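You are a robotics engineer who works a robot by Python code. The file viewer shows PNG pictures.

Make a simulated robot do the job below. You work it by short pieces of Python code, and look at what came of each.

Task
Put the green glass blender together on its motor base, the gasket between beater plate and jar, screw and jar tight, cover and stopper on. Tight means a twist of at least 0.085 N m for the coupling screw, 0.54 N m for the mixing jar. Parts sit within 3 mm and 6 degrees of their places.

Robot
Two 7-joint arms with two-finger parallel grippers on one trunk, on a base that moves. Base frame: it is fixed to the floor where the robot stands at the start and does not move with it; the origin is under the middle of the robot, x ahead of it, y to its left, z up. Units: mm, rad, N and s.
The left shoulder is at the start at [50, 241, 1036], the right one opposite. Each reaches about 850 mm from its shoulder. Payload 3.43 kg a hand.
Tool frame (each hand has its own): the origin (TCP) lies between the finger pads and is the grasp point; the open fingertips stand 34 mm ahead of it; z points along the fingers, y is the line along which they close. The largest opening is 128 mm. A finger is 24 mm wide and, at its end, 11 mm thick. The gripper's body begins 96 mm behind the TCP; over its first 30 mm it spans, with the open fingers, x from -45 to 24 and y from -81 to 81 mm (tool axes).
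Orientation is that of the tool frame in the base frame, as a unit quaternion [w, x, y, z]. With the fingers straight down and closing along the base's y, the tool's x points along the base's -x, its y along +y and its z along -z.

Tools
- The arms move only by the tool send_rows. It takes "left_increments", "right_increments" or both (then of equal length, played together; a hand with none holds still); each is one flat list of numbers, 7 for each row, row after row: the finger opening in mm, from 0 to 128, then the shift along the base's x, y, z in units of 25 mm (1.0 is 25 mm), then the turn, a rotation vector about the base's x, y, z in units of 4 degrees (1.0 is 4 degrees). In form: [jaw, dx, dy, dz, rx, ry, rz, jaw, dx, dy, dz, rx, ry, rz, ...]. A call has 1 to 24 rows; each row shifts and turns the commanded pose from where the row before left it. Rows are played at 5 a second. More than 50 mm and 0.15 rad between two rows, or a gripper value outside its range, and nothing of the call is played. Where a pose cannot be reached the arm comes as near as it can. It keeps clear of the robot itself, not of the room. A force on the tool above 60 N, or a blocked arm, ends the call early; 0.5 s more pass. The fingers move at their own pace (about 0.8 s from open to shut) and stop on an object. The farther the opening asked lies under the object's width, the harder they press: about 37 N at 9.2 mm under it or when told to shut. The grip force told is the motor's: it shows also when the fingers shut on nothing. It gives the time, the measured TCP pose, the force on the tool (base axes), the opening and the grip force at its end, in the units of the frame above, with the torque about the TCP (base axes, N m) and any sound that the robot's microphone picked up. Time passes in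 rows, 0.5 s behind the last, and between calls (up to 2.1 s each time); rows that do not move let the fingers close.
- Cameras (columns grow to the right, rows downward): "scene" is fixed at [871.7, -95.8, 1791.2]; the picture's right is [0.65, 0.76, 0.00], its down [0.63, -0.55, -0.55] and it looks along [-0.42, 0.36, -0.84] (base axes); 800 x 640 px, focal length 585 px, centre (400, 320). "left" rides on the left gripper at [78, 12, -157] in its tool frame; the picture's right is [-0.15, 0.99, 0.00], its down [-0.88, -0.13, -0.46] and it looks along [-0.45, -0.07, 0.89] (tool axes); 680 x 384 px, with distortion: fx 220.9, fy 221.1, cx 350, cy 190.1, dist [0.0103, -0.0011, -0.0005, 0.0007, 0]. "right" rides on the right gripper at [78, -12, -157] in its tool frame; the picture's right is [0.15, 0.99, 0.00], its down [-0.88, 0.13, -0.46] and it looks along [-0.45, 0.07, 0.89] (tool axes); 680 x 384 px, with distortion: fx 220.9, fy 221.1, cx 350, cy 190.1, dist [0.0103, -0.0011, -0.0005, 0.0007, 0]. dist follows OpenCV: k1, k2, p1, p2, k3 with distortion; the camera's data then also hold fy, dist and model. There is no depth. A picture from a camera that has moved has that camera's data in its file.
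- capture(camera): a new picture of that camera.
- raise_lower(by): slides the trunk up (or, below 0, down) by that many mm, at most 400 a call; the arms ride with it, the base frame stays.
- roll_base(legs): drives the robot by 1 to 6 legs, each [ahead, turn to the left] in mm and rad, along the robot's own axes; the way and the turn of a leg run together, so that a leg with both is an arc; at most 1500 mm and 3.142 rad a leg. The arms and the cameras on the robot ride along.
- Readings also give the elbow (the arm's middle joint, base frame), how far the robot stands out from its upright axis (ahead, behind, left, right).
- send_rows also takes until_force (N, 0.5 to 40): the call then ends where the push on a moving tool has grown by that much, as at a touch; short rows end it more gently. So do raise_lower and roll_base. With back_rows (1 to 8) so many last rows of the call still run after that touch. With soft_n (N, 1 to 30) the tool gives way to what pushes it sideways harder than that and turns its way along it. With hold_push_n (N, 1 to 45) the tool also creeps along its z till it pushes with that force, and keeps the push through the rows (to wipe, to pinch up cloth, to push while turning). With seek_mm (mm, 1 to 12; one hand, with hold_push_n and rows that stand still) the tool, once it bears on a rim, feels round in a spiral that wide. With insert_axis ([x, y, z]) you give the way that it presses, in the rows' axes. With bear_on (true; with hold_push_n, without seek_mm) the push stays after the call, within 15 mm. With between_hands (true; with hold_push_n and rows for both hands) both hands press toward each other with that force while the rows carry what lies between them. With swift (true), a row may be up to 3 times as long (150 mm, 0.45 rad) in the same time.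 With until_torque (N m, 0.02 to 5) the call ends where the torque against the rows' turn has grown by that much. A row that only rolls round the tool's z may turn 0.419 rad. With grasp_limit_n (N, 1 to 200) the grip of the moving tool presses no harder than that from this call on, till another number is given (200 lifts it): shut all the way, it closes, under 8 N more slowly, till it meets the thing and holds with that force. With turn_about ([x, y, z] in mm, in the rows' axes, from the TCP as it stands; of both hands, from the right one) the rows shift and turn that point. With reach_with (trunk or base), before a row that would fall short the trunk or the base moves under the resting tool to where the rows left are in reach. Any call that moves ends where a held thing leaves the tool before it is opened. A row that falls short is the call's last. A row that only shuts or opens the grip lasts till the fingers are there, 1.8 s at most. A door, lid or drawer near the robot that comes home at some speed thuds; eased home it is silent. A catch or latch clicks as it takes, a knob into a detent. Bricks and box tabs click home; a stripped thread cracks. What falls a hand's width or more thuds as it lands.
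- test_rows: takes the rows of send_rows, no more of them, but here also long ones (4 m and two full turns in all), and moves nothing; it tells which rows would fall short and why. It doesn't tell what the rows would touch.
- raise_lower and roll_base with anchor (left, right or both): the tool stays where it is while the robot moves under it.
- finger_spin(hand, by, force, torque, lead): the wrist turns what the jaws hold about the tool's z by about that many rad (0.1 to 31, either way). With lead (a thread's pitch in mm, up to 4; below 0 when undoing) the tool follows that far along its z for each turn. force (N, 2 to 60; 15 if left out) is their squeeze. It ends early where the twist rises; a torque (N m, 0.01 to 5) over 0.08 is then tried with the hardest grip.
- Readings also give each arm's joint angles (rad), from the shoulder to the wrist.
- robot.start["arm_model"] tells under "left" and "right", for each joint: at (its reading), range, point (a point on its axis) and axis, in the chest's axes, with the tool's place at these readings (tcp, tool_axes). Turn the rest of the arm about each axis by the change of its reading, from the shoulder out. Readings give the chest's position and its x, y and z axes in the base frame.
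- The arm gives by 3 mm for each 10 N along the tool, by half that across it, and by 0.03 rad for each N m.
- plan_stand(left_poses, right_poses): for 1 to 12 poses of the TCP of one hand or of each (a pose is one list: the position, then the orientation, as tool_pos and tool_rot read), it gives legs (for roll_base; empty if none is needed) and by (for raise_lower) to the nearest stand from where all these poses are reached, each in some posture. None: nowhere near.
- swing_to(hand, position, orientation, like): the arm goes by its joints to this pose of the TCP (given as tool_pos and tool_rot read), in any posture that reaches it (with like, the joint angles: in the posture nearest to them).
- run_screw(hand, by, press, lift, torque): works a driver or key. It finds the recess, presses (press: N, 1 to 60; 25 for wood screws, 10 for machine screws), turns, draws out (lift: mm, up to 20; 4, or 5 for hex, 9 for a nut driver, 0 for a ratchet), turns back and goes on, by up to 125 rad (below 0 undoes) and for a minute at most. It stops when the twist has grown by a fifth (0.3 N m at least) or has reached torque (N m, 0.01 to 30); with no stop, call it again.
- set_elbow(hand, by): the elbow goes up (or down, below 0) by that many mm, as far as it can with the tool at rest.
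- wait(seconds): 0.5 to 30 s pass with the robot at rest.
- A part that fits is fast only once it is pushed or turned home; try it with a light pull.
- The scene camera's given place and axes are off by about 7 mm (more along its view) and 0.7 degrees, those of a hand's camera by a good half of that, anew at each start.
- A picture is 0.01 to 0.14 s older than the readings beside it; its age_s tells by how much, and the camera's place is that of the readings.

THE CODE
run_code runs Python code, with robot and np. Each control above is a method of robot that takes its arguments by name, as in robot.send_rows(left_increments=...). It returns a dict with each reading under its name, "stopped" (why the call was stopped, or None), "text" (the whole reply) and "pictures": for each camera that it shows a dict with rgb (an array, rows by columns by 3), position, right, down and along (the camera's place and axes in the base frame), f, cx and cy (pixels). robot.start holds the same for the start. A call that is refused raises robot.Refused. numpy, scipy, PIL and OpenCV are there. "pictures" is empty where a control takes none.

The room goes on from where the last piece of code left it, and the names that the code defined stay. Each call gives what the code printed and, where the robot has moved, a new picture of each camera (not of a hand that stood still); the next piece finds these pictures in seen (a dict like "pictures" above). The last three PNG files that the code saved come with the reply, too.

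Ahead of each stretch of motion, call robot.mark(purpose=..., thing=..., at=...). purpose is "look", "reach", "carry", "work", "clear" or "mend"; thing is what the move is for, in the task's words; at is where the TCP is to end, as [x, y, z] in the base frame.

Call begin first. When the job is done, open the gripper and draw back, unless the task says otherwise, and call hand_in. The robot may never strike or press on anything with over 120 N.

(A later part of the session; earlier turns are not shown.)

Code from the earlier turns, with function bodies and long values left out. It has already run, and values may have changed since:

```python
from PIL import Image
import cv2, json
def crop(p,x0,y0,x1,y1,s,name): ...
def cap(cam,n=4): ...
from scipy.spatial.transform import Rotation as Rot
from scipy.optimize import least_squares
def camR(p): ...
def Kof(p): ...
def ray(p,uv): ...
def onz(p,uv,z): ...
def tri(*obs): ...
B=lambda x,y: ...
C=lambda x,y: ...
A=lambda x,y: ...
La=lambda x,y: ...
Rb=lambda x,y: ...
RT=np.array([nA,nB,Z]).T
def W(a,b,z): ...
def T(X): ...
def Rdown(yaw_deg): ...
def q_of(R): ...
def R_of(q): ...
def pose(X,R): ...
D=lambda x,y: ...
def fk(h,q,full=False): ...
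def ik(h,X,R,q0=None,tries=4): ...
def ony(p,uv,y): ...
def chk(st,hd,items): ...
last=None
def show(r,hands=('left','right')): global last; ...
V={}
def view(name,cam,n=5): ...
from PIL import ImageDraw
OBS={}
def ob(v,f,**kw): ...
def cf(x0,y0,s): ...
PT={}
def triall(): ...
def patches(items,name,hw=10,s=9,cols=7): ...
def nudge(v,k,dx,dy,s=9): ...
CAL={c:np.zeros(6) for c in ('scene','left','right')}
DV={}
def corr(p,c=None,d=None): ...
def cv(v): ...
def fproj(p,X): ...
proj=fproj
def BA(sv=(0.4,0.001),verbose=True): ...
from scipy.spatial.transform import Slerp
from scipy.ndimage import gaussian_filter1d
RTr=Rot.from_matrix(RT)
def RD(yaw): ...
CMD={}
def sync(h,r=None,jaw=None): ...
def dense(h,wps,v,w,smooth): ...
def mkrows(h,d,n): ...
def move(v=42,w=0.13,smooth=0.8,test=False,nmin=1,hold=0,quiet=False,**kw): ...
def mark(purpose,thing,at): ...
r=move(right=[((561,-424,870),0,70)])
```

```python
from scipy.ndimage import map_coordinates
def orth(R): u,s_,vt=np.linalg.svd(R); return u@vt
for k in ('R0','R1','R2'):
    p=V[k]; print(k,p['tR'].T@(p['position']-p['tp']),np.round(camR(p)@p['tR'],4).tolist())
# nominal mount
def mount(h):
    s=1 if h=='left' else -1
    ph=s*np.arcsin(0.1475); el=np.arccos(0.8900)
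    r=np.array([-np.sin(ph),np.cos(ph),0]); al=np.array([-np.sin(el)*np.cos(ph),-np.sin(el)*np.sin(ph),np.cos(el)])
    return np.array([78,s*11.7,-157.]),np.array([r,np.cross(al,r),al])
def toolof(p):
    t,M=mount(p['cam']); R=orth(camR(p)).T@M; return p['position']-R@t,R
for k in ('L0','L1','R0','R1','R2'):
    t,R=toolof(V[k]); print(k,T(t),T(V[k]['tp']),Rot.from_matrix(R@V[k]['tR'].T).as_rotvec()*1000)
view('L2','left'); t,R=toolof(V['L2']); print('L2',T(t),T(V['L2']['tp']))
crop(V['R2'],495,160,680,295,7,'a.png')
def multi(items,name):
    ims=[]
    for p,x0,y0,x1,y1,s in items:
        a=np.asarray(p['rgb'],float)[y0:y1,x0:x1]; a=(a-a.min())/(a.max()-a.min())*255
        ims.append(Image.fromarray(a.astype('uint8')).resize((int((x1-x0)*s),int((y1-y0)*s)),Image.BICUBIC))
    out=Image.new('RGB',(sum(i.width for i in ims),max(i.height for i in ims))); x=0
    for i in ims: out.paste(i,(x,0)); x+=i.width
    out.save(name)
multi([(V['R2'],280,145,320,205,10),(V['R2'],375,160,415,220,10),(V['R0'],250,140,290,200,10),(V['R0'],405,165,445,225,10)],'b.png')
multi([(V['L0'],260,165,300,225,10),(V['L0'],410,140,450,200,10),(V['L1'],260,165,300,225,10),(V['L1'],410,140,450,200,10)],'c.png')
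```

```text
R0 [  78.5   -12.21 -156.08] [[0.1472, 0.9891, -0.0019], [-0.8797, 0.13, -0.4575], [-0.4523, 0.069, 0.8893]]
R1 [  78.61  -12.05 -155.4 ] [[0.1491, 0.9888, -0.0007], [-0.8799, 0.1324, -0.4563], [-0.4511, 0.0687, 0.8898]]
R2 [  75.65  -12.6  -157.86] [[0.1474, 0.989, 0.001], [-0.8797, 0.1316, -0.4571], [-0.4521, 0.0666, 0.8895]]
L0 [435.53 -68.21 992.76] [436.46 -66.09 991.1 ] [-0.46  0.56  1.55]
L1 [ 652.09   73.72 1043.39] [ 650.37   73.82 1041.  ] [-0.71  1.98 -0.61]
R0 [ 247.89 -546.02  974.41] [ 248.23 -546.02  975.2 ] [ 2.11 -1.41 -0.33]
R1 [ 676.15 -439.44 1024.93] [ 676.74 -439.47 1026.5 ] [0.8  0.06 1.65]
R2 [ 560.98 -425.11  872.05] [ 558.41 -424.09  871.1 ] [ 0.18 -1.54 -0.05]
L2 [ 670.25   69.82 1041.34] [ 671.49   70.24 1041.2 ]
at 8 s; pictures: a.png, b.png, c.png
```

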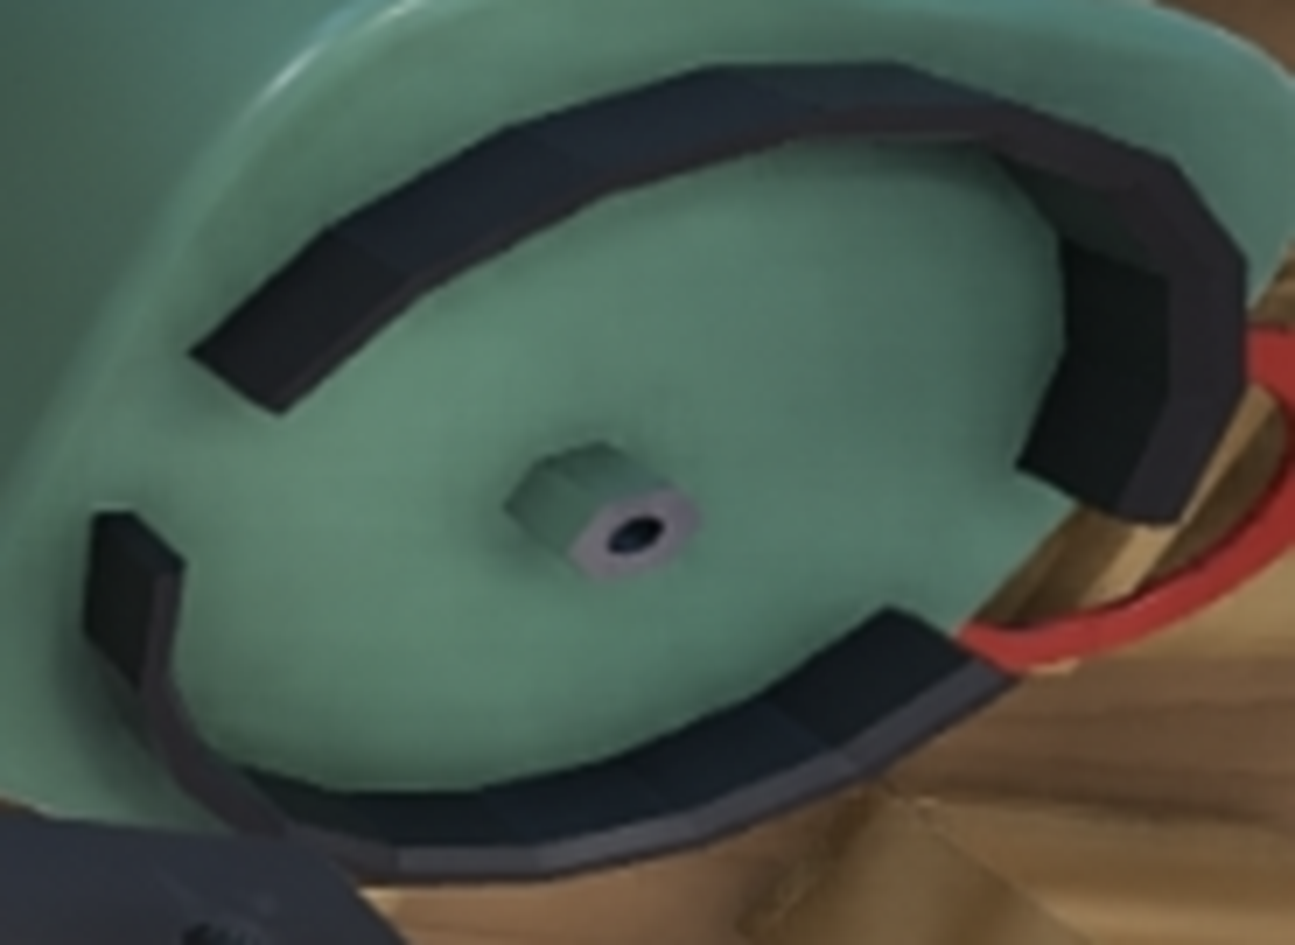

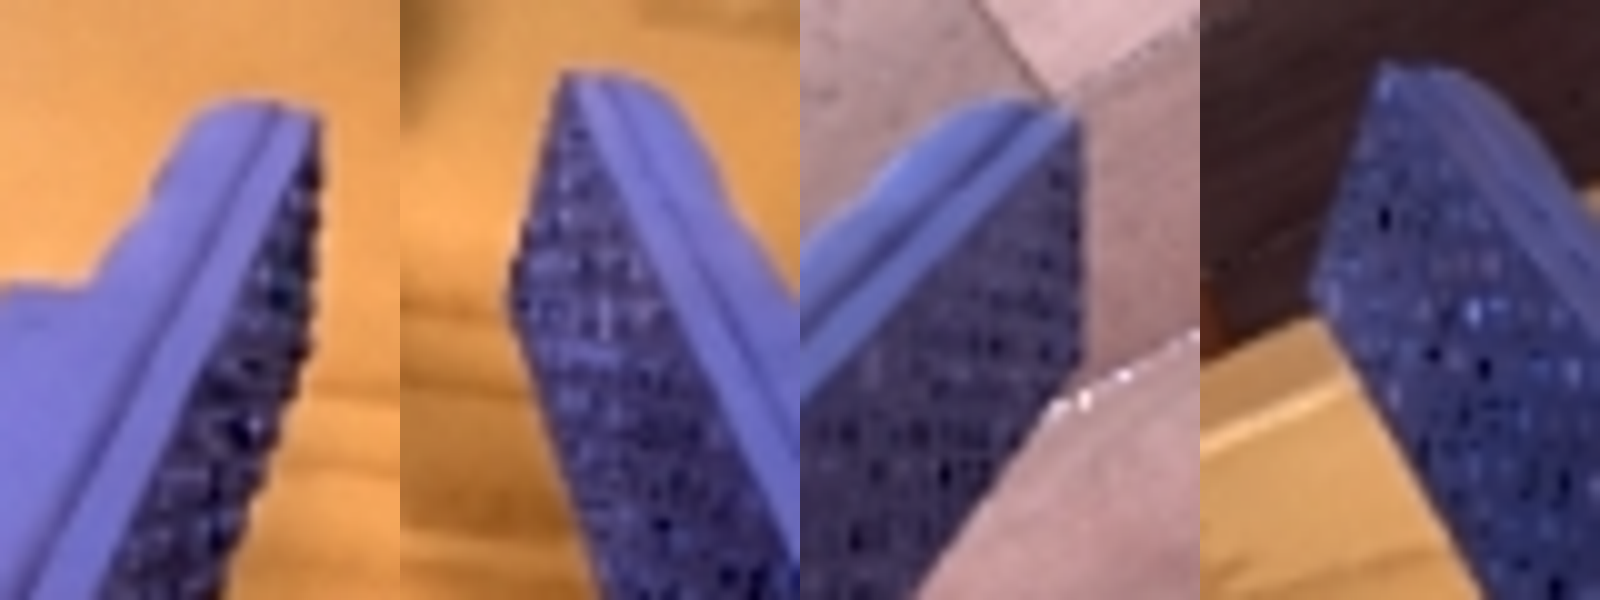

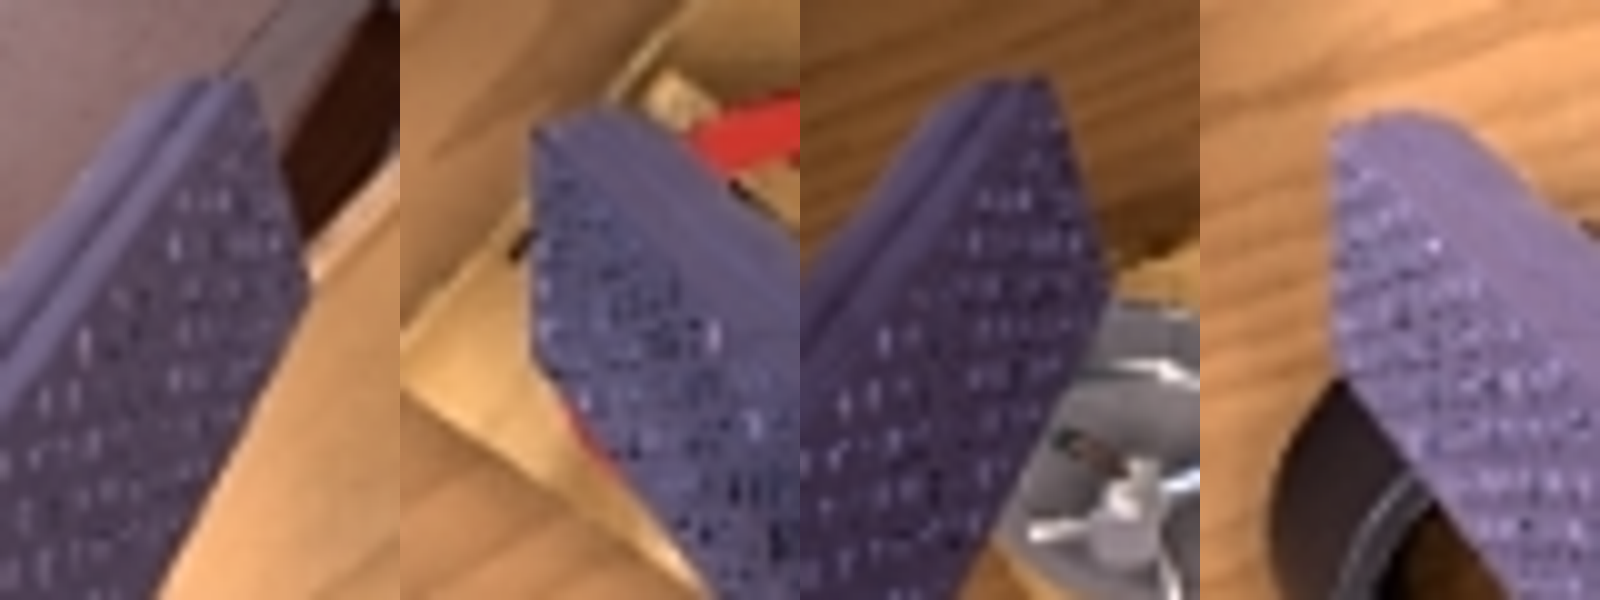

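```python
def fuse(p):
    if p['cam']=='scene' or 'raw' in p: return
    t,R=toolof(p); p['raw']=(t,R,p['tp'].copy(),p['tR'].copy())
    setpose(p,(t+p['tp'])/2,orth(R+p['tR']))
def setpose(p,t,R):
    m,M=mount(p['cam']); p['tp'],p['tR']=t,R; p['position']=t+R@m; p['right'],p['down'],p['along']=M@R.T
for p in V.values(): fuse(p)
_view=view
def view(name,cam,n=5):
    p=_view(name,cam,n); fuse(p)
    if cam!='scene': p['cmd']=dict(CMD[cam])
    return p
def toolcam(h,c=None):
    p=dict(V['R0' if h=='right' else 'L0']); setpose(p,np.zeros(3),np.eye(3)); return corr(p,c)
FT={'right':[((12,-34.6,34),(312.3,156.5)),((12,34.6,34),(391.4,166.8)),((-12,34.6,34),(385.7,189.5)),((12,-64,34),(278.2,151.2)),((-12,-64,34),(278.8,175.5)),((12,64,34),(423.0,170.8)),((-12,64,34),(415.8,194.0))],
 'left':[((12,-64,34),(284.4,172.2)),((-12,-64,34),(291.5,194.2)),((12,64,34),(423.0,152.2)),((-12,64,34),(423.2,175.5))]}
for h in FT:
    for c in (np.zeros(6),CAL[h]): print(h,np.round([onz(toolcam(h,c),uv,34)[:2] for X,uv in FT[h]],1).tolist())
def BA(sv=(0.7,0.0009),verbose=True,only=None):
    keys=sorted({k for v,k in OBS if sum(kk==k for _,kk in OBS)>1}); vs=sorted({v for v,k in OBS if k in keys}); cams=['scene','left','right']
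    for k in keys:
        if k not in PT: PT[k]=tri(*[(V[v],uv) for (v,kk),uv in OBS.items() if kk==k])[0]
    idx={v:[keys.index(k) for (vv,k) in OBS if vv==v and k in keys] for v in vs}
    uvs={v:np.array([OBS[(v,keys[i])] for i in idx[v]]) for v in vs}
    sc_=np.array([1,1,1,.001,.001,.001])
    def un(x): return x[:18].reshape(3,6)*sc_,x[18:18+6*len(vs)].reshape(-1,6)*sc_,x[18+6*len(vs):].reshape(-1,3)
    def f(x):
        c,d,X=un(x); r=[]
        for i,v in enumerate(vs):
            r.append(((proj(corr(V[v],c[cams.index(V[v]['cam'])],d[i]),X[idx[v]])-uvs[v])/0.3).ravel())
        for h in FT: r.append(((proj(toolcam(h,c[cams.index(h)]),np.array([a for a,b in FT[h]],float))-np.array([b for a,b in FT[h]]))/0.6).ravel())
        r.append((c/np.array([[5,5,8,.008,.008,.008],[3,3,4,.005,.005,.005],[3,3,4,.005,.005,.005]])).ravel())
        r.append((d/np.repeat(sv,3)*np.array([[100. if V[v]['cam']=='scene' else 1] for v in vs])).ravel())
        return np.concatenate(r)
    x0=np.r_[np.concatenate([CAL[c]/sc_ for c in cams]),np.concatenate([DV.get(v,np.zeros(6))/sc_ for v in vs]),np.concatenate([PT[k] for k in keys])]
    r=least_squares(f,x0,loss='soft_l1',f_scale=2,max_nfev=15); c,d,X=un(r.x)
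    sd=np.sqrt(np.diag(np.linalg.inv(r.jac.T@r.jac)))
    for i,cn in enumerate(cams): CAL[cn]=c[i]; print(cn,c[i]/sc_,'+-',sd[6*i:6*i+6])
    for i,v in enumerate(vs):
        DV[v]=d[i]; e=np.linalg.norm(proj(cv(v),X[idx[v]])-uvs[v],axis=1)
        if verbose and (only is None or v in only or e.max()>1): print(v,d[i]/sc_,'rms %.2f'%np.sqrt((e**2).mean()),[(keys[j],round(float(ee),1)) for j,ee in zip(idx[v],e) if ee>0.8])
    for i,k in enumerate(keys):
        PT[k]=X[i]
        if verbose and (only is None or k in only): print(k,T(X[i]),sd[18+6*len(vs)+3*i:][:3])
ob('R2',cf(495,160,7),shaft=(635,535),r2=(1023,679),r3=(1180,524),r1=(186,563),r4=(261,409))
ob('R2',cf(290,90,8),coup=(490,503))
BA()
def tpose(v):  # best estimate of the tool's pose in a view
    q=cv(v); tc=toolcam(q['cam']); R=camR(q).T@camR(tc); return q['position']-R@tc['position'],R
print(T(tpose('R2')[0]))
```

```text
right [[9.8, -35.9], [10.7, 36.9], [-13.0, 36.9], [10.2, -66.2], [-13.4, -65.7], [11.1, 66.8], [-13.5, 67.1]]
right [[8.6, -35.7], [9.2, 35.8], [-14.1, 35.8], [9.2, -65.5], [-14.1, -65.0], [9.5, 65.3], [-14.7, 65.5]]
left [[8.8, -60.5], [-14.8, -60.1], [9.1, 67.2], [-13.7, 67.4]]
left [[11.3, -64.2], [-12.4, -63.8], [11.4, 64.5], [-11.6, 64.7]]
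scene [ 0.12 -2.95  7.48  9.8   0.03  6.6 ] +- [2.74 2.81 1.85 2.73 2.57 2.01]
left [-4.49 -0.06 -1.55 -8.6  -2.13 -2.87] +- [0.65 0.64 0.76 2.56 2.4  1.76]
right [-1.27 -2.03  6.83 -0.19 -3.99 -5.65] +- [0.5  0.57 0.71 2.64 2.16 1.49]
L0 [-0.36 -0.15 -0.29 -0.13  0.16  0.05] rms 0.18 []
L1 [ 0.08  0.21  0.31 -0.07 -0.21 -0.05] rms 0.23 []
R0 [ 0.17  0.06 -0.25  0.23 -0.44 -0.1 ] rms 0.35 []
R1 [ 0.05 -0.24 -0.48 -0.38  0.37 -0.27] rms 1.26 [('r4', 4.8)]
R2 [-0.31  0.17  0.79  0.13 -0.08  0.25] rms 0.47 [('r4', 1.1)]
S0 [ 0. -0.  0.  0.  0.  0.] rms 0.26 []
blk1 [733.69 -69.19 775.19] [0.86 0.91 1.36]
blk2 [879.13 -66.97 775.58] [1.   1.12 1.5 ]
blk3 [ 880.89 -156.23  774.29] [0.98 1.04 1.38]
blk4 [ 734.3  -160.83  775.79] [0.95 1.72 2.87]
coup [ 559.43 -423.39  778.22] [0.71 0.69 1.42]
hub [ 780.24 -112.97  804.5 ] [0.84 0.91 1.23]
keyshort [568.55 163.04 771.22] [0.93 1.03 1.79]
keytip [616.85  77.59 772.88] [0.88 0.9  1.61]
r1 [ 585.37 -273.7   872.48] [0.59 0.81 1.08]
r2 [ 585.86 -165.47  875.  ] [0.68 0.84 1.06]
r3 [ 561.25 -165.23  875.11] [0.7  0.8  1.06]
r4 [ 562.59 -278.64  873.79] [0.65 0.73 0.94]
r5 [ 586.66 -282.07  870.54] [0.6  0.65 1.  ]
rack1 [532.87 171.02 762.07] [0.96 1.02 1.83]
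rack2 [573.24 -54.16 762.02] [0.8  0.73 1.27]
rack3 [670.38 -36.55 763.44] [0.85 0.87 1.38]
rack4 [630.22 188.69 762.52] [1.   1.27 1.98]
screw [ 854.5  -111.93  779.13] [0.95 1.03 1.37]
shaft [ 573.92 -221.62  871.65] [0.57 0.62 0.87]
straw1 [721.38 112.7  963.61] [0.82 0.9  1.2 ]
straw2 [722.24  62.8  963.35] [0.81 0.8  1.13]
[ 560.27 -424.82  870.96]
at 8 s; pictures: none, as the robot has not moved
```

```python
del OBS[('R1','r4')]; del OBS[('R2','r4')]
BA(only=['coup','shaft','screw','R2'])
def circ(c,r,a0=0,a1=360,n=72,R=None):
    a=np.radians(np.linspace(a0,a1,n)); L=np.c_[r*np.cos(a),r*np.sin(a),0*a]
    if R is not None: L=L@R.T
    return (np.asarray(c,float)+L)@RT.T
def overlay(p,curves,box,s,name=None,norm=False,gamma=1):
    x0,y0,x1,y1=box; a=np.asarray(p['rgb'],float)[y0:y1,x0:x1]
    if norm: a=(a-a.min())/(a.max()-a.min())*255
    a=255*(a/255)**gamma
    im=Image.fromarray(a.astype('uint8')).resize((int(a.shape[1]*s),int(a.shape[0]*s)),Image.BICUBIC); d=ImageDraw.Draw(im)
    cols=[(0,255,255),(255,0,255),(255,255,0),(0,255,0),(255,0,0),(80,80,255)]
    for i,X in enumerate(curves):
        for u,v in (proj(p,X)-[x0,y0])*s: d.ellipse([u-1.2,v-1.2,u+.8,v+.8],fill=cols[i%6])
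    if name: im.save(name)
    return im
def side(ims,name):
    out=Image.new('RGB',(sum(i.width for i in ims),max(i.height for i in ims))); x=0
    for i in ims: out.paste(i,(x,0)); x+=i.width
    out.save(name)
def around(p,X,hw):
    u,v=proj(p,X)[0]; H,Wd=p['rgb'].shape[:2]; return (max(0,int(u-hw)),max(0,int(v-hw)),min(Wd,int(u+hw)),min(H,int(v+hw)))
def edges(p,X,sr=2.5,wt=None):
    uv=proj(p,X); t=np.gradient(uv,axis=0); t/=np.linalg.norm(t,axis=1)[:,None]; nr=np.c_[t[:,1],-t[:,0]]
    s=np.arange(-sr-1,sr+1.01,0.1); Q=uv[:,None,:]+nr[:,None,:]*s[None,:,None]
    I=np.stack([map_coordinates(p['rgb'][...,k],[Q[...,1]-.5,Q[...,0]-.5],order=3,mode='nearest') for k in range(3)],-1)
    G=gaussian_filter1d(I,5,axis=1,order=1)*10
    g=(np.linalg.norm(G,axis=2) if wt is None else np.abs(G@np.array(wt,float)))[:,10:-10]; i=g.argmax(1); ok=(i>0)&(i<g.shape[1]-1)
    return uv+nr*s[10:-10][i][:,None],nr,ok*np.minimum(g.max(1)/15,1)
def fit(model,x0,sr=(3,2,1.2),wt=None):
    x=np.array(x0,float)
    for s in sr:
        E=[edges(p,X,s,wt) for p,X in model(x)]
        f=lambda y:np.r_[np.concatenate([((proj(p,X)-e)*nr).sum(1)*w for (p,X),(e,nr,w) in zip(model(y),E)]),(y-x)*1e-3]
        r=least_squares(f,x,loss='cauchy',f_scale=0.3); x=r.x
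    return x,float(np.median(np.abs(r.fun)))
def rect(p,c,hw,s):  # top-down view on a level plane, table frame: up=+a, left=+b
    g=np.arange(hw,-hw,-1/s)-0.5/s; Bb,Aa=np.meshgrid(g,g); X=(np.asarray(c,float)+np.stack([Aa,Bb,0*Aa],-1)).reshape(-1,3)@RT.T
    uv=proj(p,X).reshape(Aa.shape+(2,)).astype('float32')-.5
    return Image.fromarray(np.clip(cv2.remap(p['rgb'].astype('float32'),uv[...,0],uv[...,1],cv2.INTER_CUBIC),0,255).astype('uint8'))
x,e=fit(lambda x:[(cv('R2'),circ(x[:3],x[3],-100,100)),(cv('R1'),circ(x[:3],x[3])),(cv('S0'),circ(x[:3],x[3],20,200)),(cv('L1'),circ(x[:3],x[3],180,360))],list(T(PT['coup']))+[20]); print(x,e); CP=x
cs=[circ(x[:3],x[3]),circ([x[0],x[1],753],x[3]),circ(x[:3],12),circ([x[0],x[1],768],3,n=16)]
side([overlay(cv(v),cs,around(cv(v),PT['coup'],24),10) for v in ('R2','L1','S0')],'a.png')
side([rect(cv(v),T(PT['shaft']),14,14) for v in ('R1','R2','S0')],'b.png')
side([rect(cv(v),x[:3],24,10) for v in ('R1','R2','S0')],'c.png')
```

```text
scene [ 0.25 -2.84  7.62  9.76  0.14  6.3 ] +- [2.74 2.8  1.84 2.72 2.57 2.  ]
left [-4.48 -0.07 -1.53 -8.66 -2.06 -3.16] +- [0.64 0.64 0.76 2.56 2.4  1.78]
right [-1.23 -1.87  6.85 -0.89 -3.81 -5.59] +- [0.5  0.57 0.71 2.63 2.16 1.5 ]
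R2 [-0.04  0.14  0.75  0.05  0.25  0.14] rms 0.16 []
coup [ 559.36 -423.34  778.17] [0.7  0.68 1.43]
screw [ 854.44 -112.03  778.98] [0.95 1.03 1.36]
shaft [ 573.88 -221.66  871.64] [0.56 0.62 0.87]
[ 560.   -423.38  778.58   17.99] 0.17310556424855833
at 8 s; pictures: a.png, b.png, c.png
```

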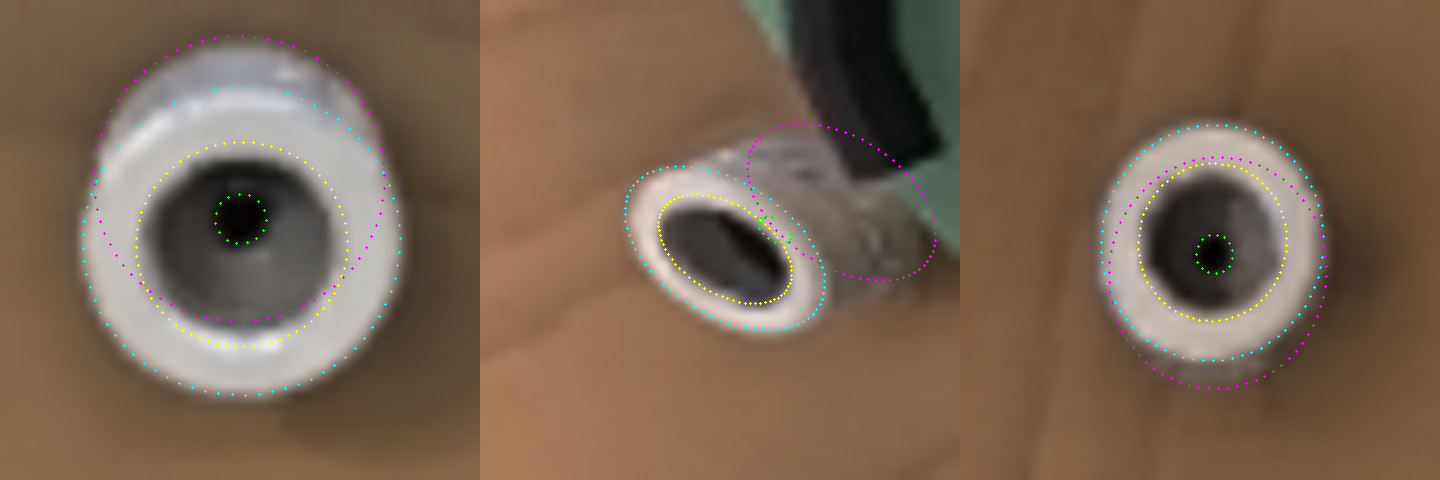

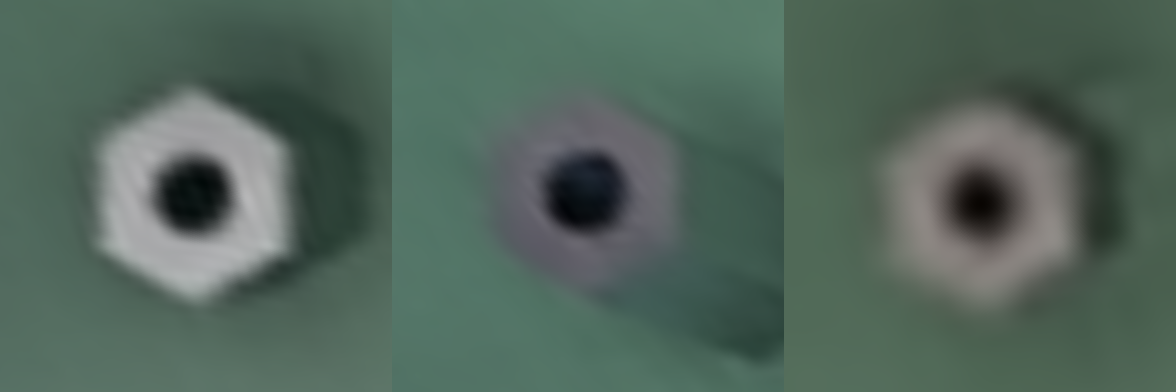

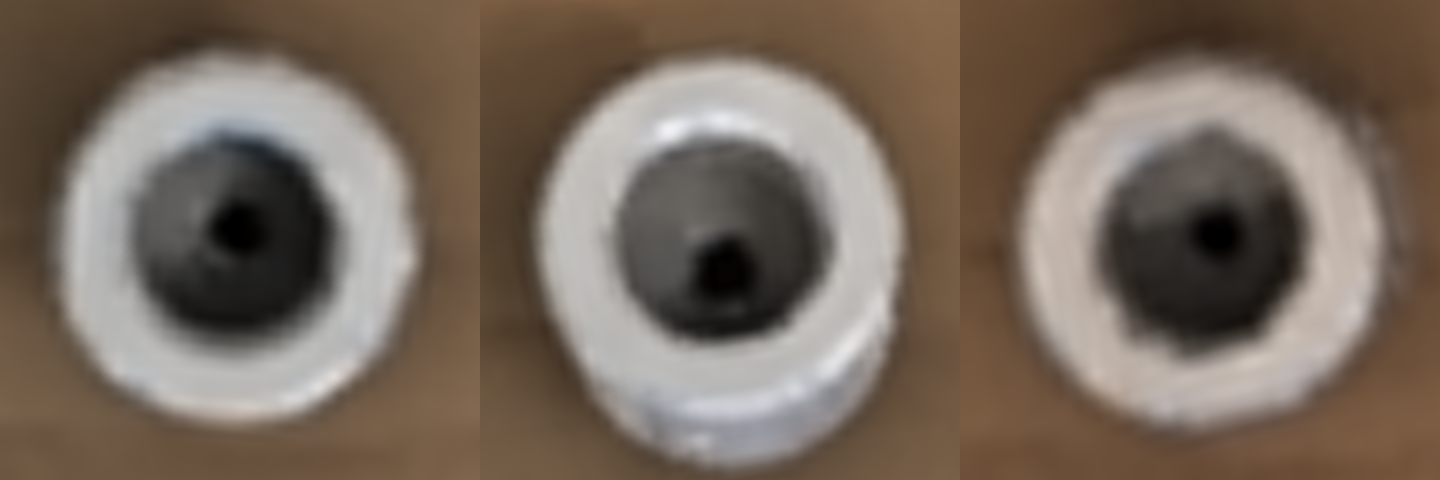

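```python
def resync(v,rot=True):
    t,R=tpose(v); h=V[v]['cam']; print('resync',T(t-CMD[h]['p']),T((Rot.from_matrix(R)*CMD[h]['R'].inv()).as_rotvec())*1000)
    CMD[h]['p']=t
    if rot: CMD[h]['R']=Rot.from_matrix(R)
def jaw(h,j,n=1,**kw):
    r=robot.send_rows(**{h+'_increments':[float(j),0,0,0,0,0,0]*n},**kw); CMD[h]['j']=j; show(r,(h,)); return r
resync('R2')
mark('reach','coupling',(559.7,-423.4,795))
r=move(right=[((559.7,-423.4,795),0,56)],v=30)
r=jaw('right',0)
view('R3','right')
if 30<r['right_finger_gap']<38:
    mark('carry','coupling',(573.9,-221.7,925))
    r=move(right=[((560,-420,945),0),((573.9,-230,950),0),((573.9,-221.7,925),0)])
    view('R4','right'); view('S4','scene')
    side([overlay(cv(v),[],(290,130,410,240),6) for v in ('R3','R4')],'a.png')
```

```text
resync [-0.82 -0.62  0.98] [-0.04  1.13  3.32]
t 10.0 stopped: None
right T [ 558.94 -423.24  794.5 ] yaw 0.0 z [0.0, 0.0, -1.0] gap 56.3 grip 0.0 F [0.38 0.34 1.2 ] M [-0.05 -0.02 -0.01] q [1.429, 1.161, -1.581, 2.056, -1.686, 1.473, -2.468]
  > right joints allow a turn about the tool's z of: [5.411, -0.524]
   cmd [ 559.7 -423.4  795. ] elbow [ 313.17 -595.1  1062.1 ]
t 11.1 stopped: None
right T [ 559.22 -423.2   794.4 ] yaw 0.0 z [0.0, 0.0, -1.0] gap 34.4 grip 36.4 F [-0.46  0.72 -0.1 ] M [0.03 0.02 0.02] q [1.429, 1.161, -1.581, 2.054, -1.686, 1.473, -2.468]
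  > right joints allow a turn about the tool's z of: [5.411, -0.524]
t 14.0 stopped: None
right T [ 572.86 -219.24  923.8 ] yaw 0.0 z [0.0, 0.0, -1.0] gap 34.1 grip 35.9 F [ 0.08 -0.06 -1.2 ] M [-0.04 -0.02 -0.03] q [1.717, 0.567, -1.47, 2.056, -1.375, 1.67, -1.862]
  > right joints allow a turn about the tool's z of: [5.411, -1.047]
   cmd [ 573.9 -221.7  925. ] elbow [ 468.   -500.37 1126.5 ]
at 14 s; pictures: scene, right, a.png
```

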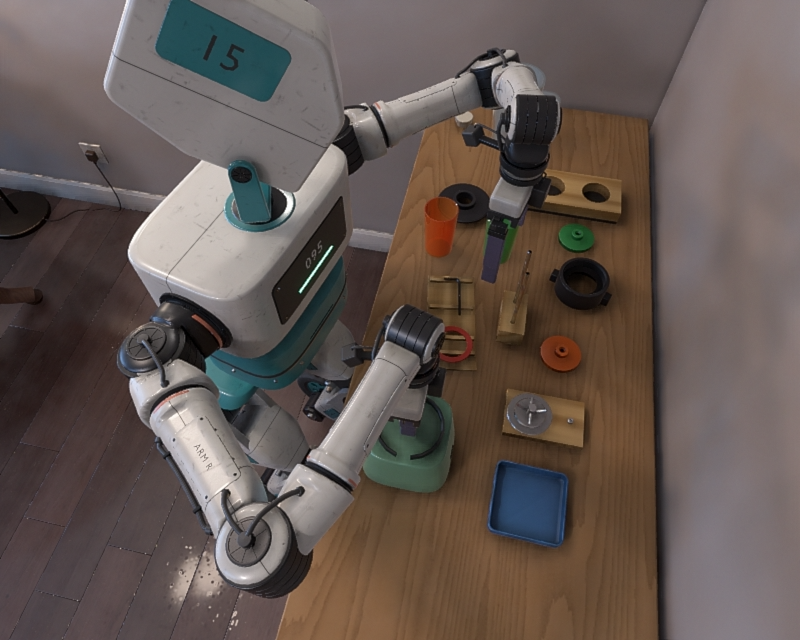

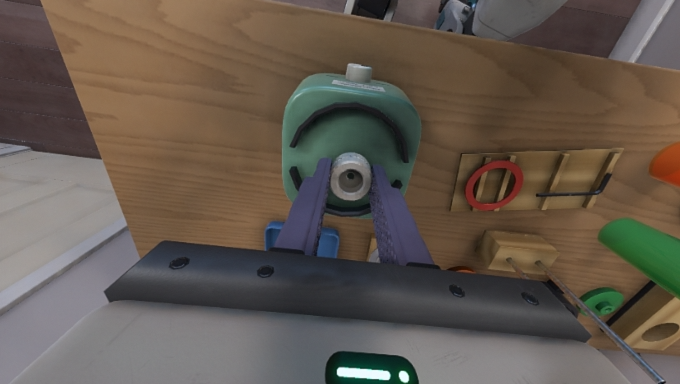

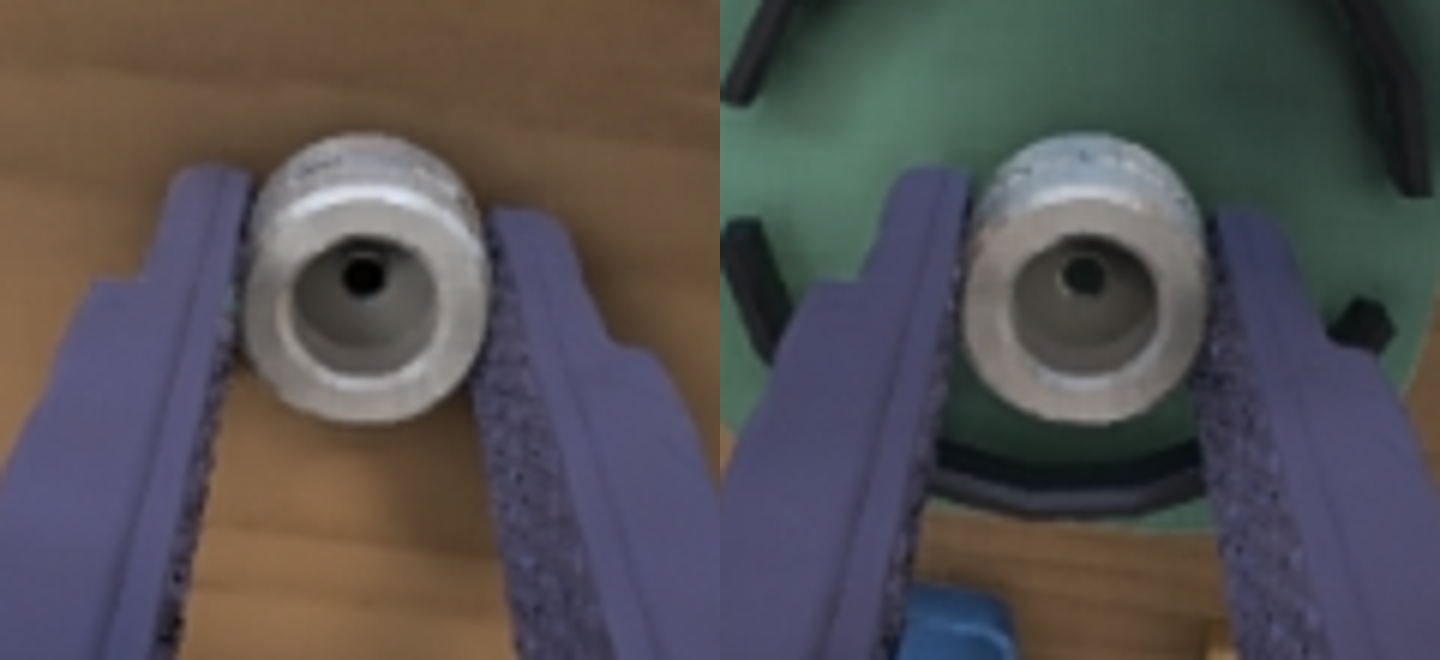

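```python
sh=T(PT['shaft'])
side([rect(cv(v),[sh[0],sh[1],874],66,5) for v in ('R2','R4')],'a.png')
crop(V['R4'],440,130,680,350,5,'b.png')
crop(V['R4'],275,90,430,230,7,'c.png')
```

```text
at 14 s; pictures: a.png, b.png, c.png
```

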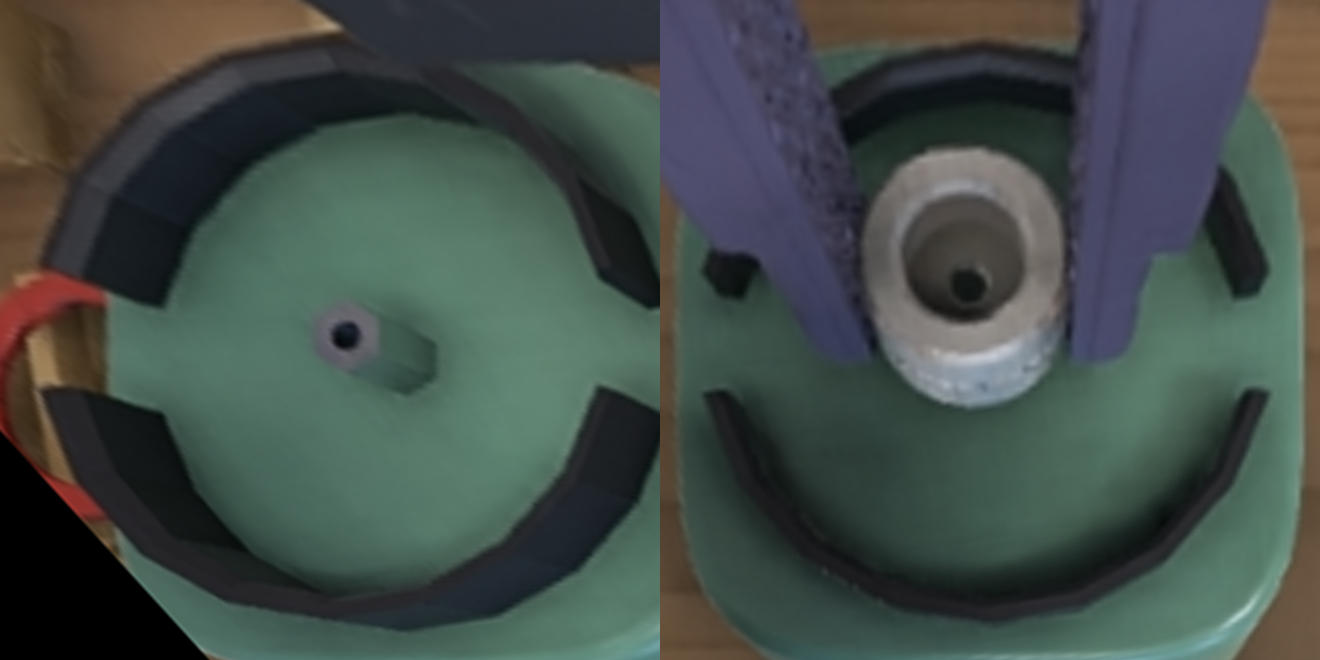

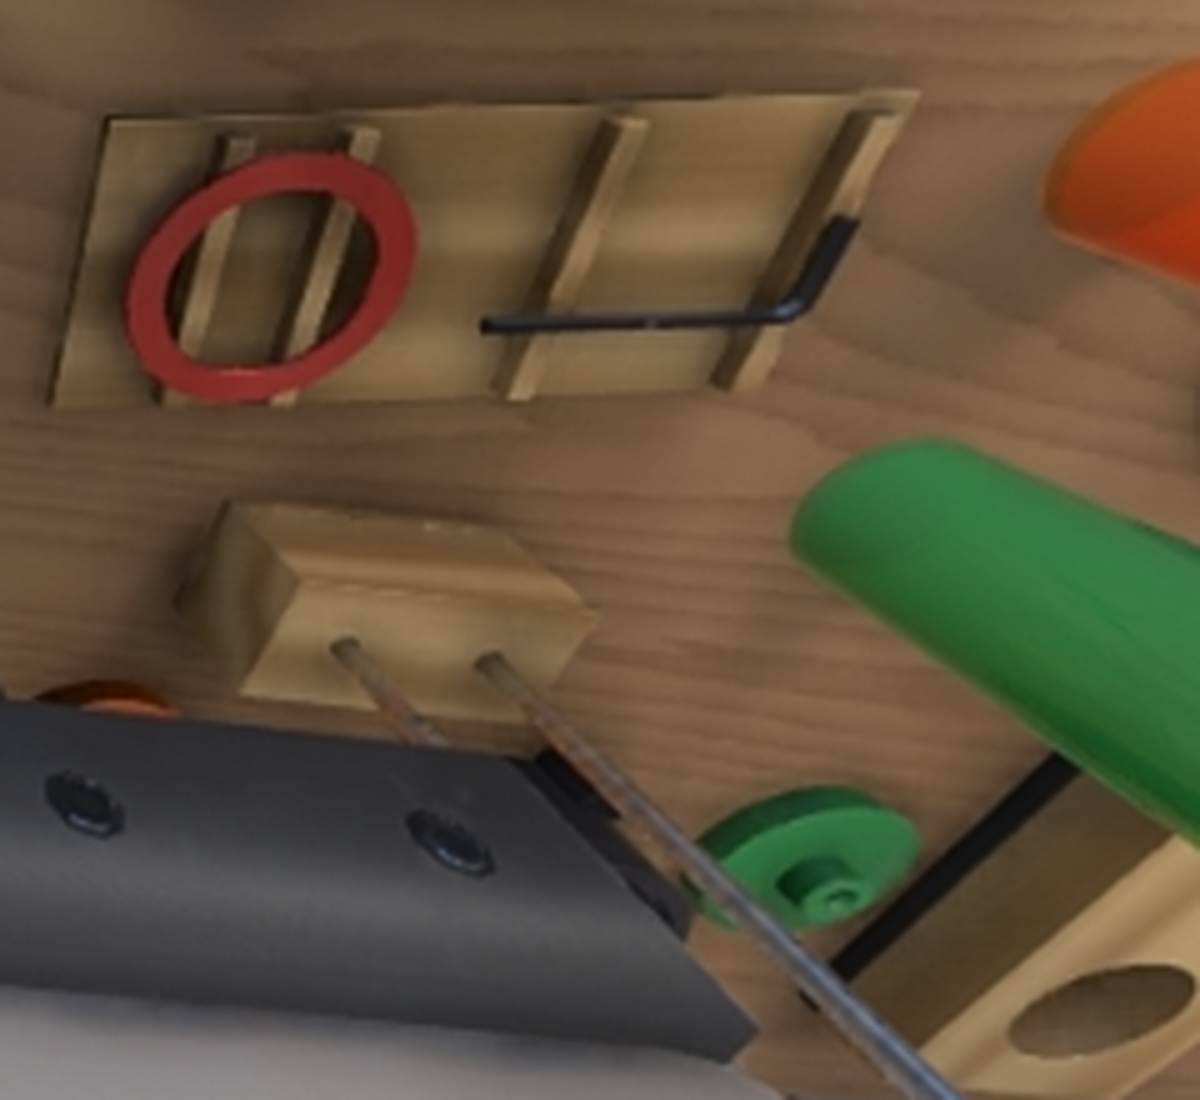

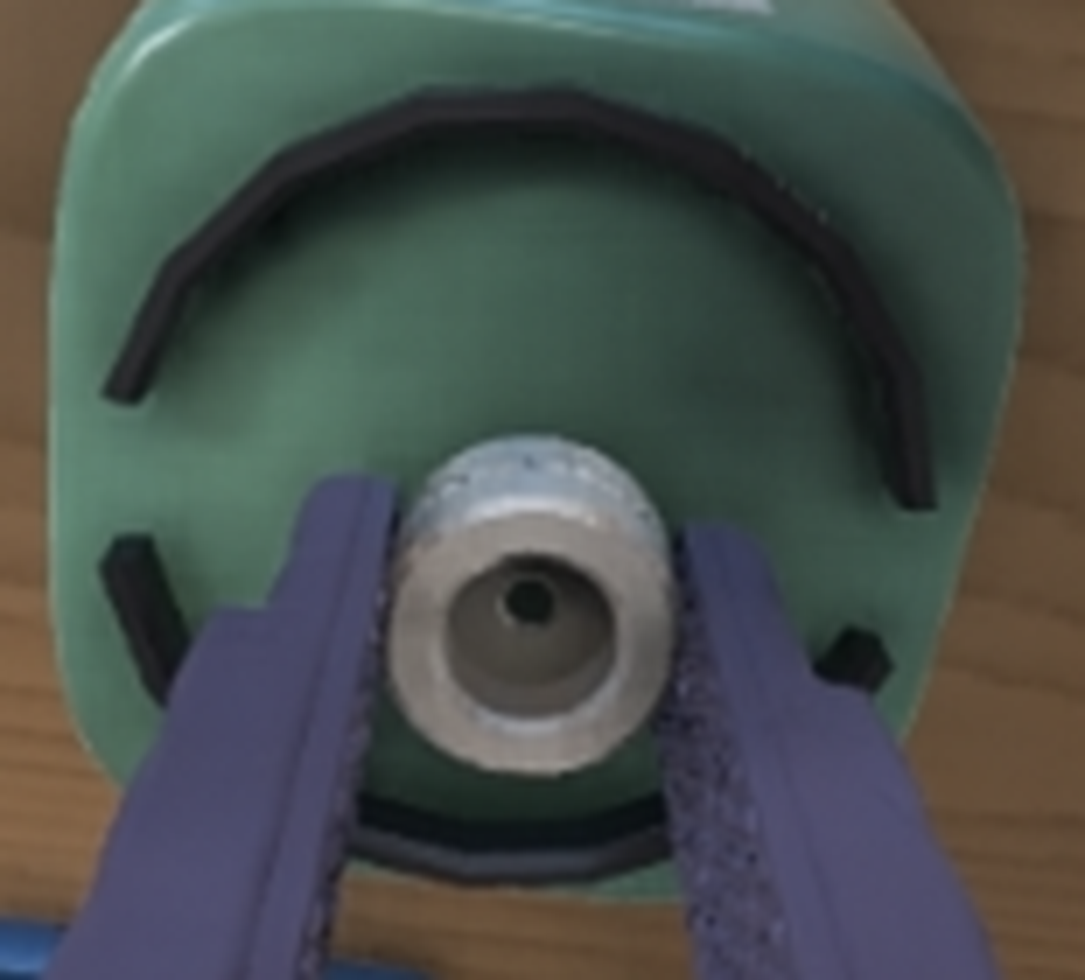

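```python
ob('R4',cf(440,130,5),keytip=(485,325),keyshort=(846,219),rack1=(921,90),rack2=(110,120),rack3=(53,408))
ob('R4',cf(275,90,7),r4=(102,393),r3=(937,508),r5=(98,567),r2=(893,665))
BA(only=['coup','shaft','screw','R4'])
def ringV(x):
    a,b,yaw,ri,ro,zb,zt,g=x; out=[]
    for side_ in (0,180):
        an=np.radians(np.linspace(-90+g,90-g,9)+side_+yaw)
        out.append([np.c_[a+r*np.cos(an),b+r*np.sin(an),z+0*an]@RT.T for r,z in ((ri,zb),(ri,zt),(ro,zt),(ro,zb))])
    return np.array(out)
def ringE(x):
    Vv=ringV(x); t=np.linspace(.15,.85,6)[:,None]; E=[]
    for s in range(2):
        for k in range(4):
            for i in range(8): E.append(Vv[s,k,i]*(1-t)+Vv[s,k,i+1]*t)
            for i in (0,8): E.append((Vv[s,k,i]*(1-t)+Vv[s,(k+1)%4,i]*t)[1:5])
    return E
def silh(p,solids,E,occl=()):
    s=4; H,Wd=p['rgb'].shape[:2]; m=np.zeros((H*s,Wd*s),'uint8'); o=m.copy()
    for X in solids: cv2.fillConvexPoly(m,cv2.convexHull((proj(p,X)*s).astype('int32')),1)
    for uv in occl: cv2.fillConvexPoly(o,cv2.convexHull((np.array(uv)*s).astype('int32')),1)
    m=cv2.erode(m,np.ones((5,5),'uint8'))|o; keep=[]
    for i,X in enumerate(E):
        uv=(proj(p,X)*s).astype(int)
        if (uv<12).any() or (uv[:,0]>Wd*s-12).any() or (uv[:,1]>H*s-12).any(): continue
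        if not m[uv[:,1],uv[:,0]].any(): keep.append(i)
    return keep
def gripocc(p):
    if p['cam']=='scene': return []
    tc=toolcam(p['cam']); g=p['gap']/2; o=[]
    for sg in (1,-1): o.append(proj(tc,np.array([[x,sg*y,z] for x in (-15,15) for y,z in ((g-3,37),(g+13,37),(g+19,12),(g-3,-70),(g+20,-70))],float)))
    o.append([(160,236),(560,274),(680,384),(0,384)] if p['cam']=='right' else [(180,265),(545,222),(680,384),(60,384)])
    return o
def ringvis(p,x,extra=()):
    Vv=ringV(x); return silh(p,[Vv[s,:,i:i+2].reshape(-1,3) for s in range(2) for i in range(8)],ringE(x),gripocc(p)+list(extra))
RG=np.array([574,-221.7,0.5,53,58,861,874,12])
vs=['R0','R1','R2','R4','L1','S0']; cvs={v:cv(v) for v in vs}; vis={v:ringvis(cvs[v],RG) for v in vs}
def mdl(x):
    E=ringE(x); return [(cvs[v],E[i]) for v in vs for i in vis[v]]
def edges(p,X,sr=2.5,wt=None):
    uv=proj(p,X); t=np.gradient(uv,axis=0); t/=np.linalg.norm(t,axis=1)[:,None]; nr=np.c_[t[:,1],-t[:,0]]
    s=np.arange(-sr-1,sr+1.01,0.1); Q=(uv[:,None,:]+nr[:,None,:]*s[None,:,None]-.5).astype('float32')
    I=cv2.remap(p['rgb'],Q[...,0],Q[...,1],cv2.INTER_CUBIC,borderMode=cv2.BORDER_REPLICATE)
    G=gaussian_filter1d(I,5,axis=1,order=1,mode='nearest')*10
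    g=(np.linalg.norm(G,axis=2) if wt is None else np.abs(G@np.array(wt,float)))[:,10:-10]; i=g.argmax(1); ok=(i>0)&(i<g.shape[1]-1)
    return uv+nr*s[10:-10][i][:,None],nr,ok*np.minimum(g.max(1)/15,1)
RG,e=fit(mdl,RG); print(RG,e)
def tview(v):  # view in its tool frame (points given in tool axes)
    q=toolcam(V[v]['cam']); q['rgb']=V[v]['rgb']; q['gap']=V[v]['gap']; return q
def tcirc(*a,**k): return circ(*a,**k)@RT
for v in ('R3','R4'):
    q=tview(v); print(v,fit(lambda x:[(q,tcirc([x[0],x[1],17],x[2],110,250)),(q,tcirc([x[0],x[1],x[3]],x[2],-55,55))],[0,0,18,40]))
print(T(tpose('R4')[0]),T(Rot.from_matrix(tpose('R4')[1]@CMD['right']['R'].as_matrix().T).as_rotvec())*1000)
side([overlay(cvs[v],[np.concatenate([ringE(RG)[i] for i in vis[v]])],around(cvs[v],PT['shaft'],75),5) for v in ('R1','R4')],'a.png')
```

```text
scene [ 0.13 -1.06  6.44  7.94  0.04  6.52] +- [2.7  2.45 1.74 2.33 2.51 2.  ]
left [ -5.01   0.38  -1.33 -10.91  -4.47  -3.85] +- [0.64 0.6  0.74 2.36 2.35 1.71]
right [-0.82 -1.83  6.56 -1.02 -1.88 -4.39] +- [0.46 0.55 0.7  2.51 1.96 1.37]
R4 [-1.07  0.04 -0.81 -0.19  0.62 -0.03] rms 0.43 [('r5', 1.0)]
coup [ 559.53 -423.23  776.07] [0.67 0.65 1.37]
screw [ 855.   -111.21  777.46] [0.89 1.   1.3 ]
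shaft [ 573.94 -221.06  870.65] [0.51 0.58 0.85]
[ 573.86 -221.36    0.06   53.43   58.24  861.91  873.78   11.97] 0.19141095123630866
R3 (array([-0.37,  0.28, 17.64, 42.07]), 0.10297458257895528)
R4 (array([-0.23,  0.23, 17.93, 40.96]), 0.1011549586607498)
[ 573.22 -220.27  924.92] [-0.61  0.15 -1.17]
at 14 s; pictures: a.png
```

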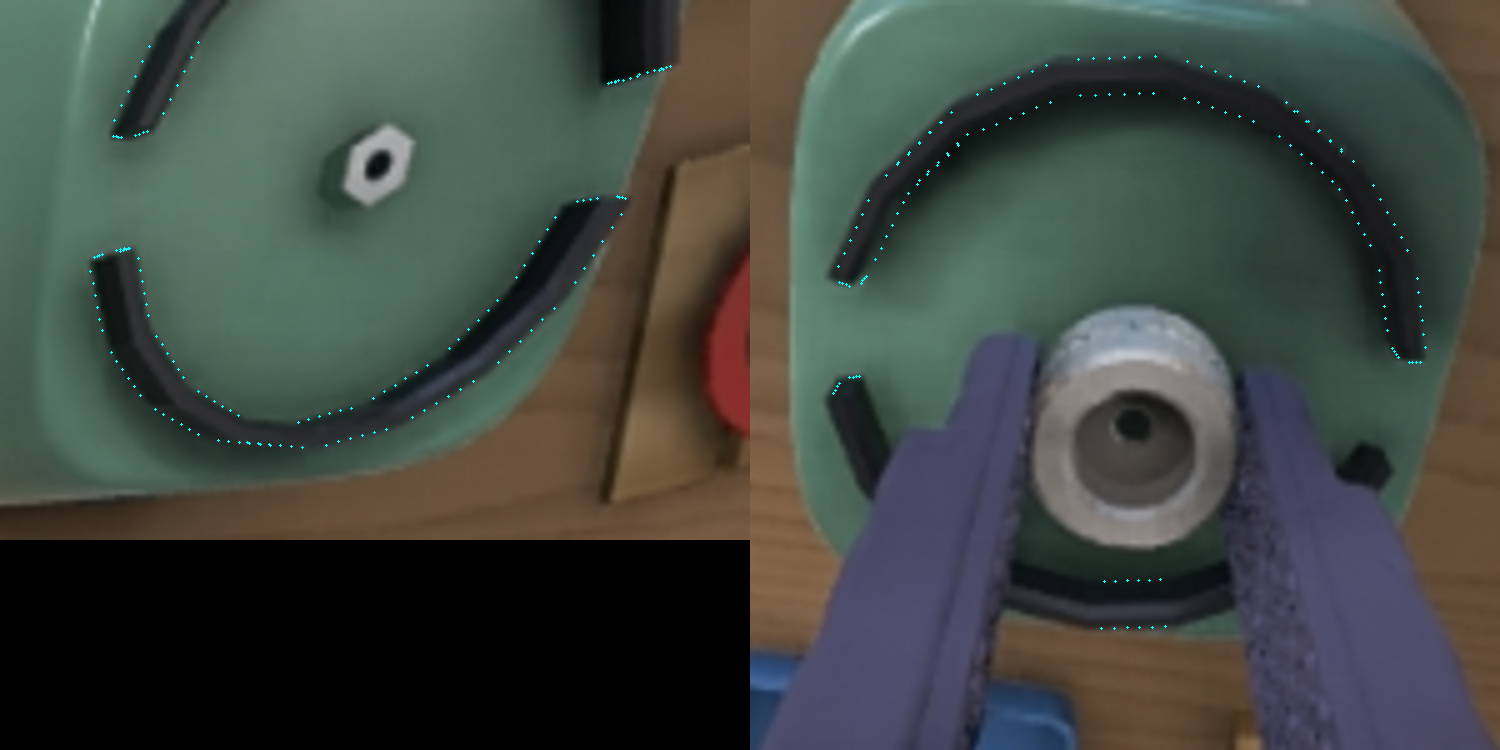

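```python
def locate(v,extra=(),sr=(3,2,1.2),x0=(0,0,0)):
    q=cv(v); vi=ringvis(q,RG,extra); E=ringE(RG)
    d,e=fit(lambda x:[(q,E[i]+RT@x) for i in vi],x0,sr)
    t=T(tpose(v)[0])-d; print('locate',v,t,'shift',d,'res %.2f'%e,len(vi),'cmd',T(V[v]['cmd']['p']) if 'cmd' in V[v] else None); return t
t=locate('R4'); CMD['right']['p']=W(*t)
MC=RG[:2].copy()
tgt=(MC[0]-0.2,MC[1]-0.2)
mark('carry','coupling',(*tgt,903))
r=move(right=[((*tgt,916),0)],v=6)
r=move(right=[((*tgt,901),0)],v=1.5,until_force=5)
```

```text
locate R4 [ 573.58 -219.44  924.09] shift [-0.36 -0.83  0.83] res 0.11 27 cmd [ 573.9 -221.7  925. ]
t 15.0 stopped: None
right T [ 572.9  -222.66  917.8 ] yaw 0.0 z [0.001, 0.002, -1.0] gap 34.1 grip 36.5 F [ 0.66 -0.62 -0.4 ] M [0.01 0.02 0.01] q [1.702, 0.578, -1.48, 2.061, -1.396, 1.66, -1.871]
  > right joints allow a turn about the tool's z of: [5.411, -1.047]
   cmd [ 573.66 -221.56  916.  ] elbow [ 465.25 -503.18 1122.6 ]
t 17.5 stopped: stopped in row 10 (right hand): the force on the tool changed by as much as was asked; the commanded pose now lies on the row's line, as far along as the tool got
right T [ 573.42 -222.31  908.6 ] yaw 0.0 z [0.0, 0.0, -1.0] gap 34.1 grip 35.9 F [-1.2  -0.59  0.3 ] M [-0.02  0.01 -0.02] q [1.688, 0.578, -1.489, 2.066, -1.414, 1.653, -1.871]
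  > right joints allow a turn about the tool's z of: [4.887, -1.047]
  > stopped in row 10 (right hand): the force on the tool changed by as much as was asked; the commanded pose now lies on the row's line, as far along as the tool got
   cmd [ 573.42 -222.31  908.6 ] elbow [ 468.07 -502.43 1119.1 ]
at 17 s; pictures: scene, right
```

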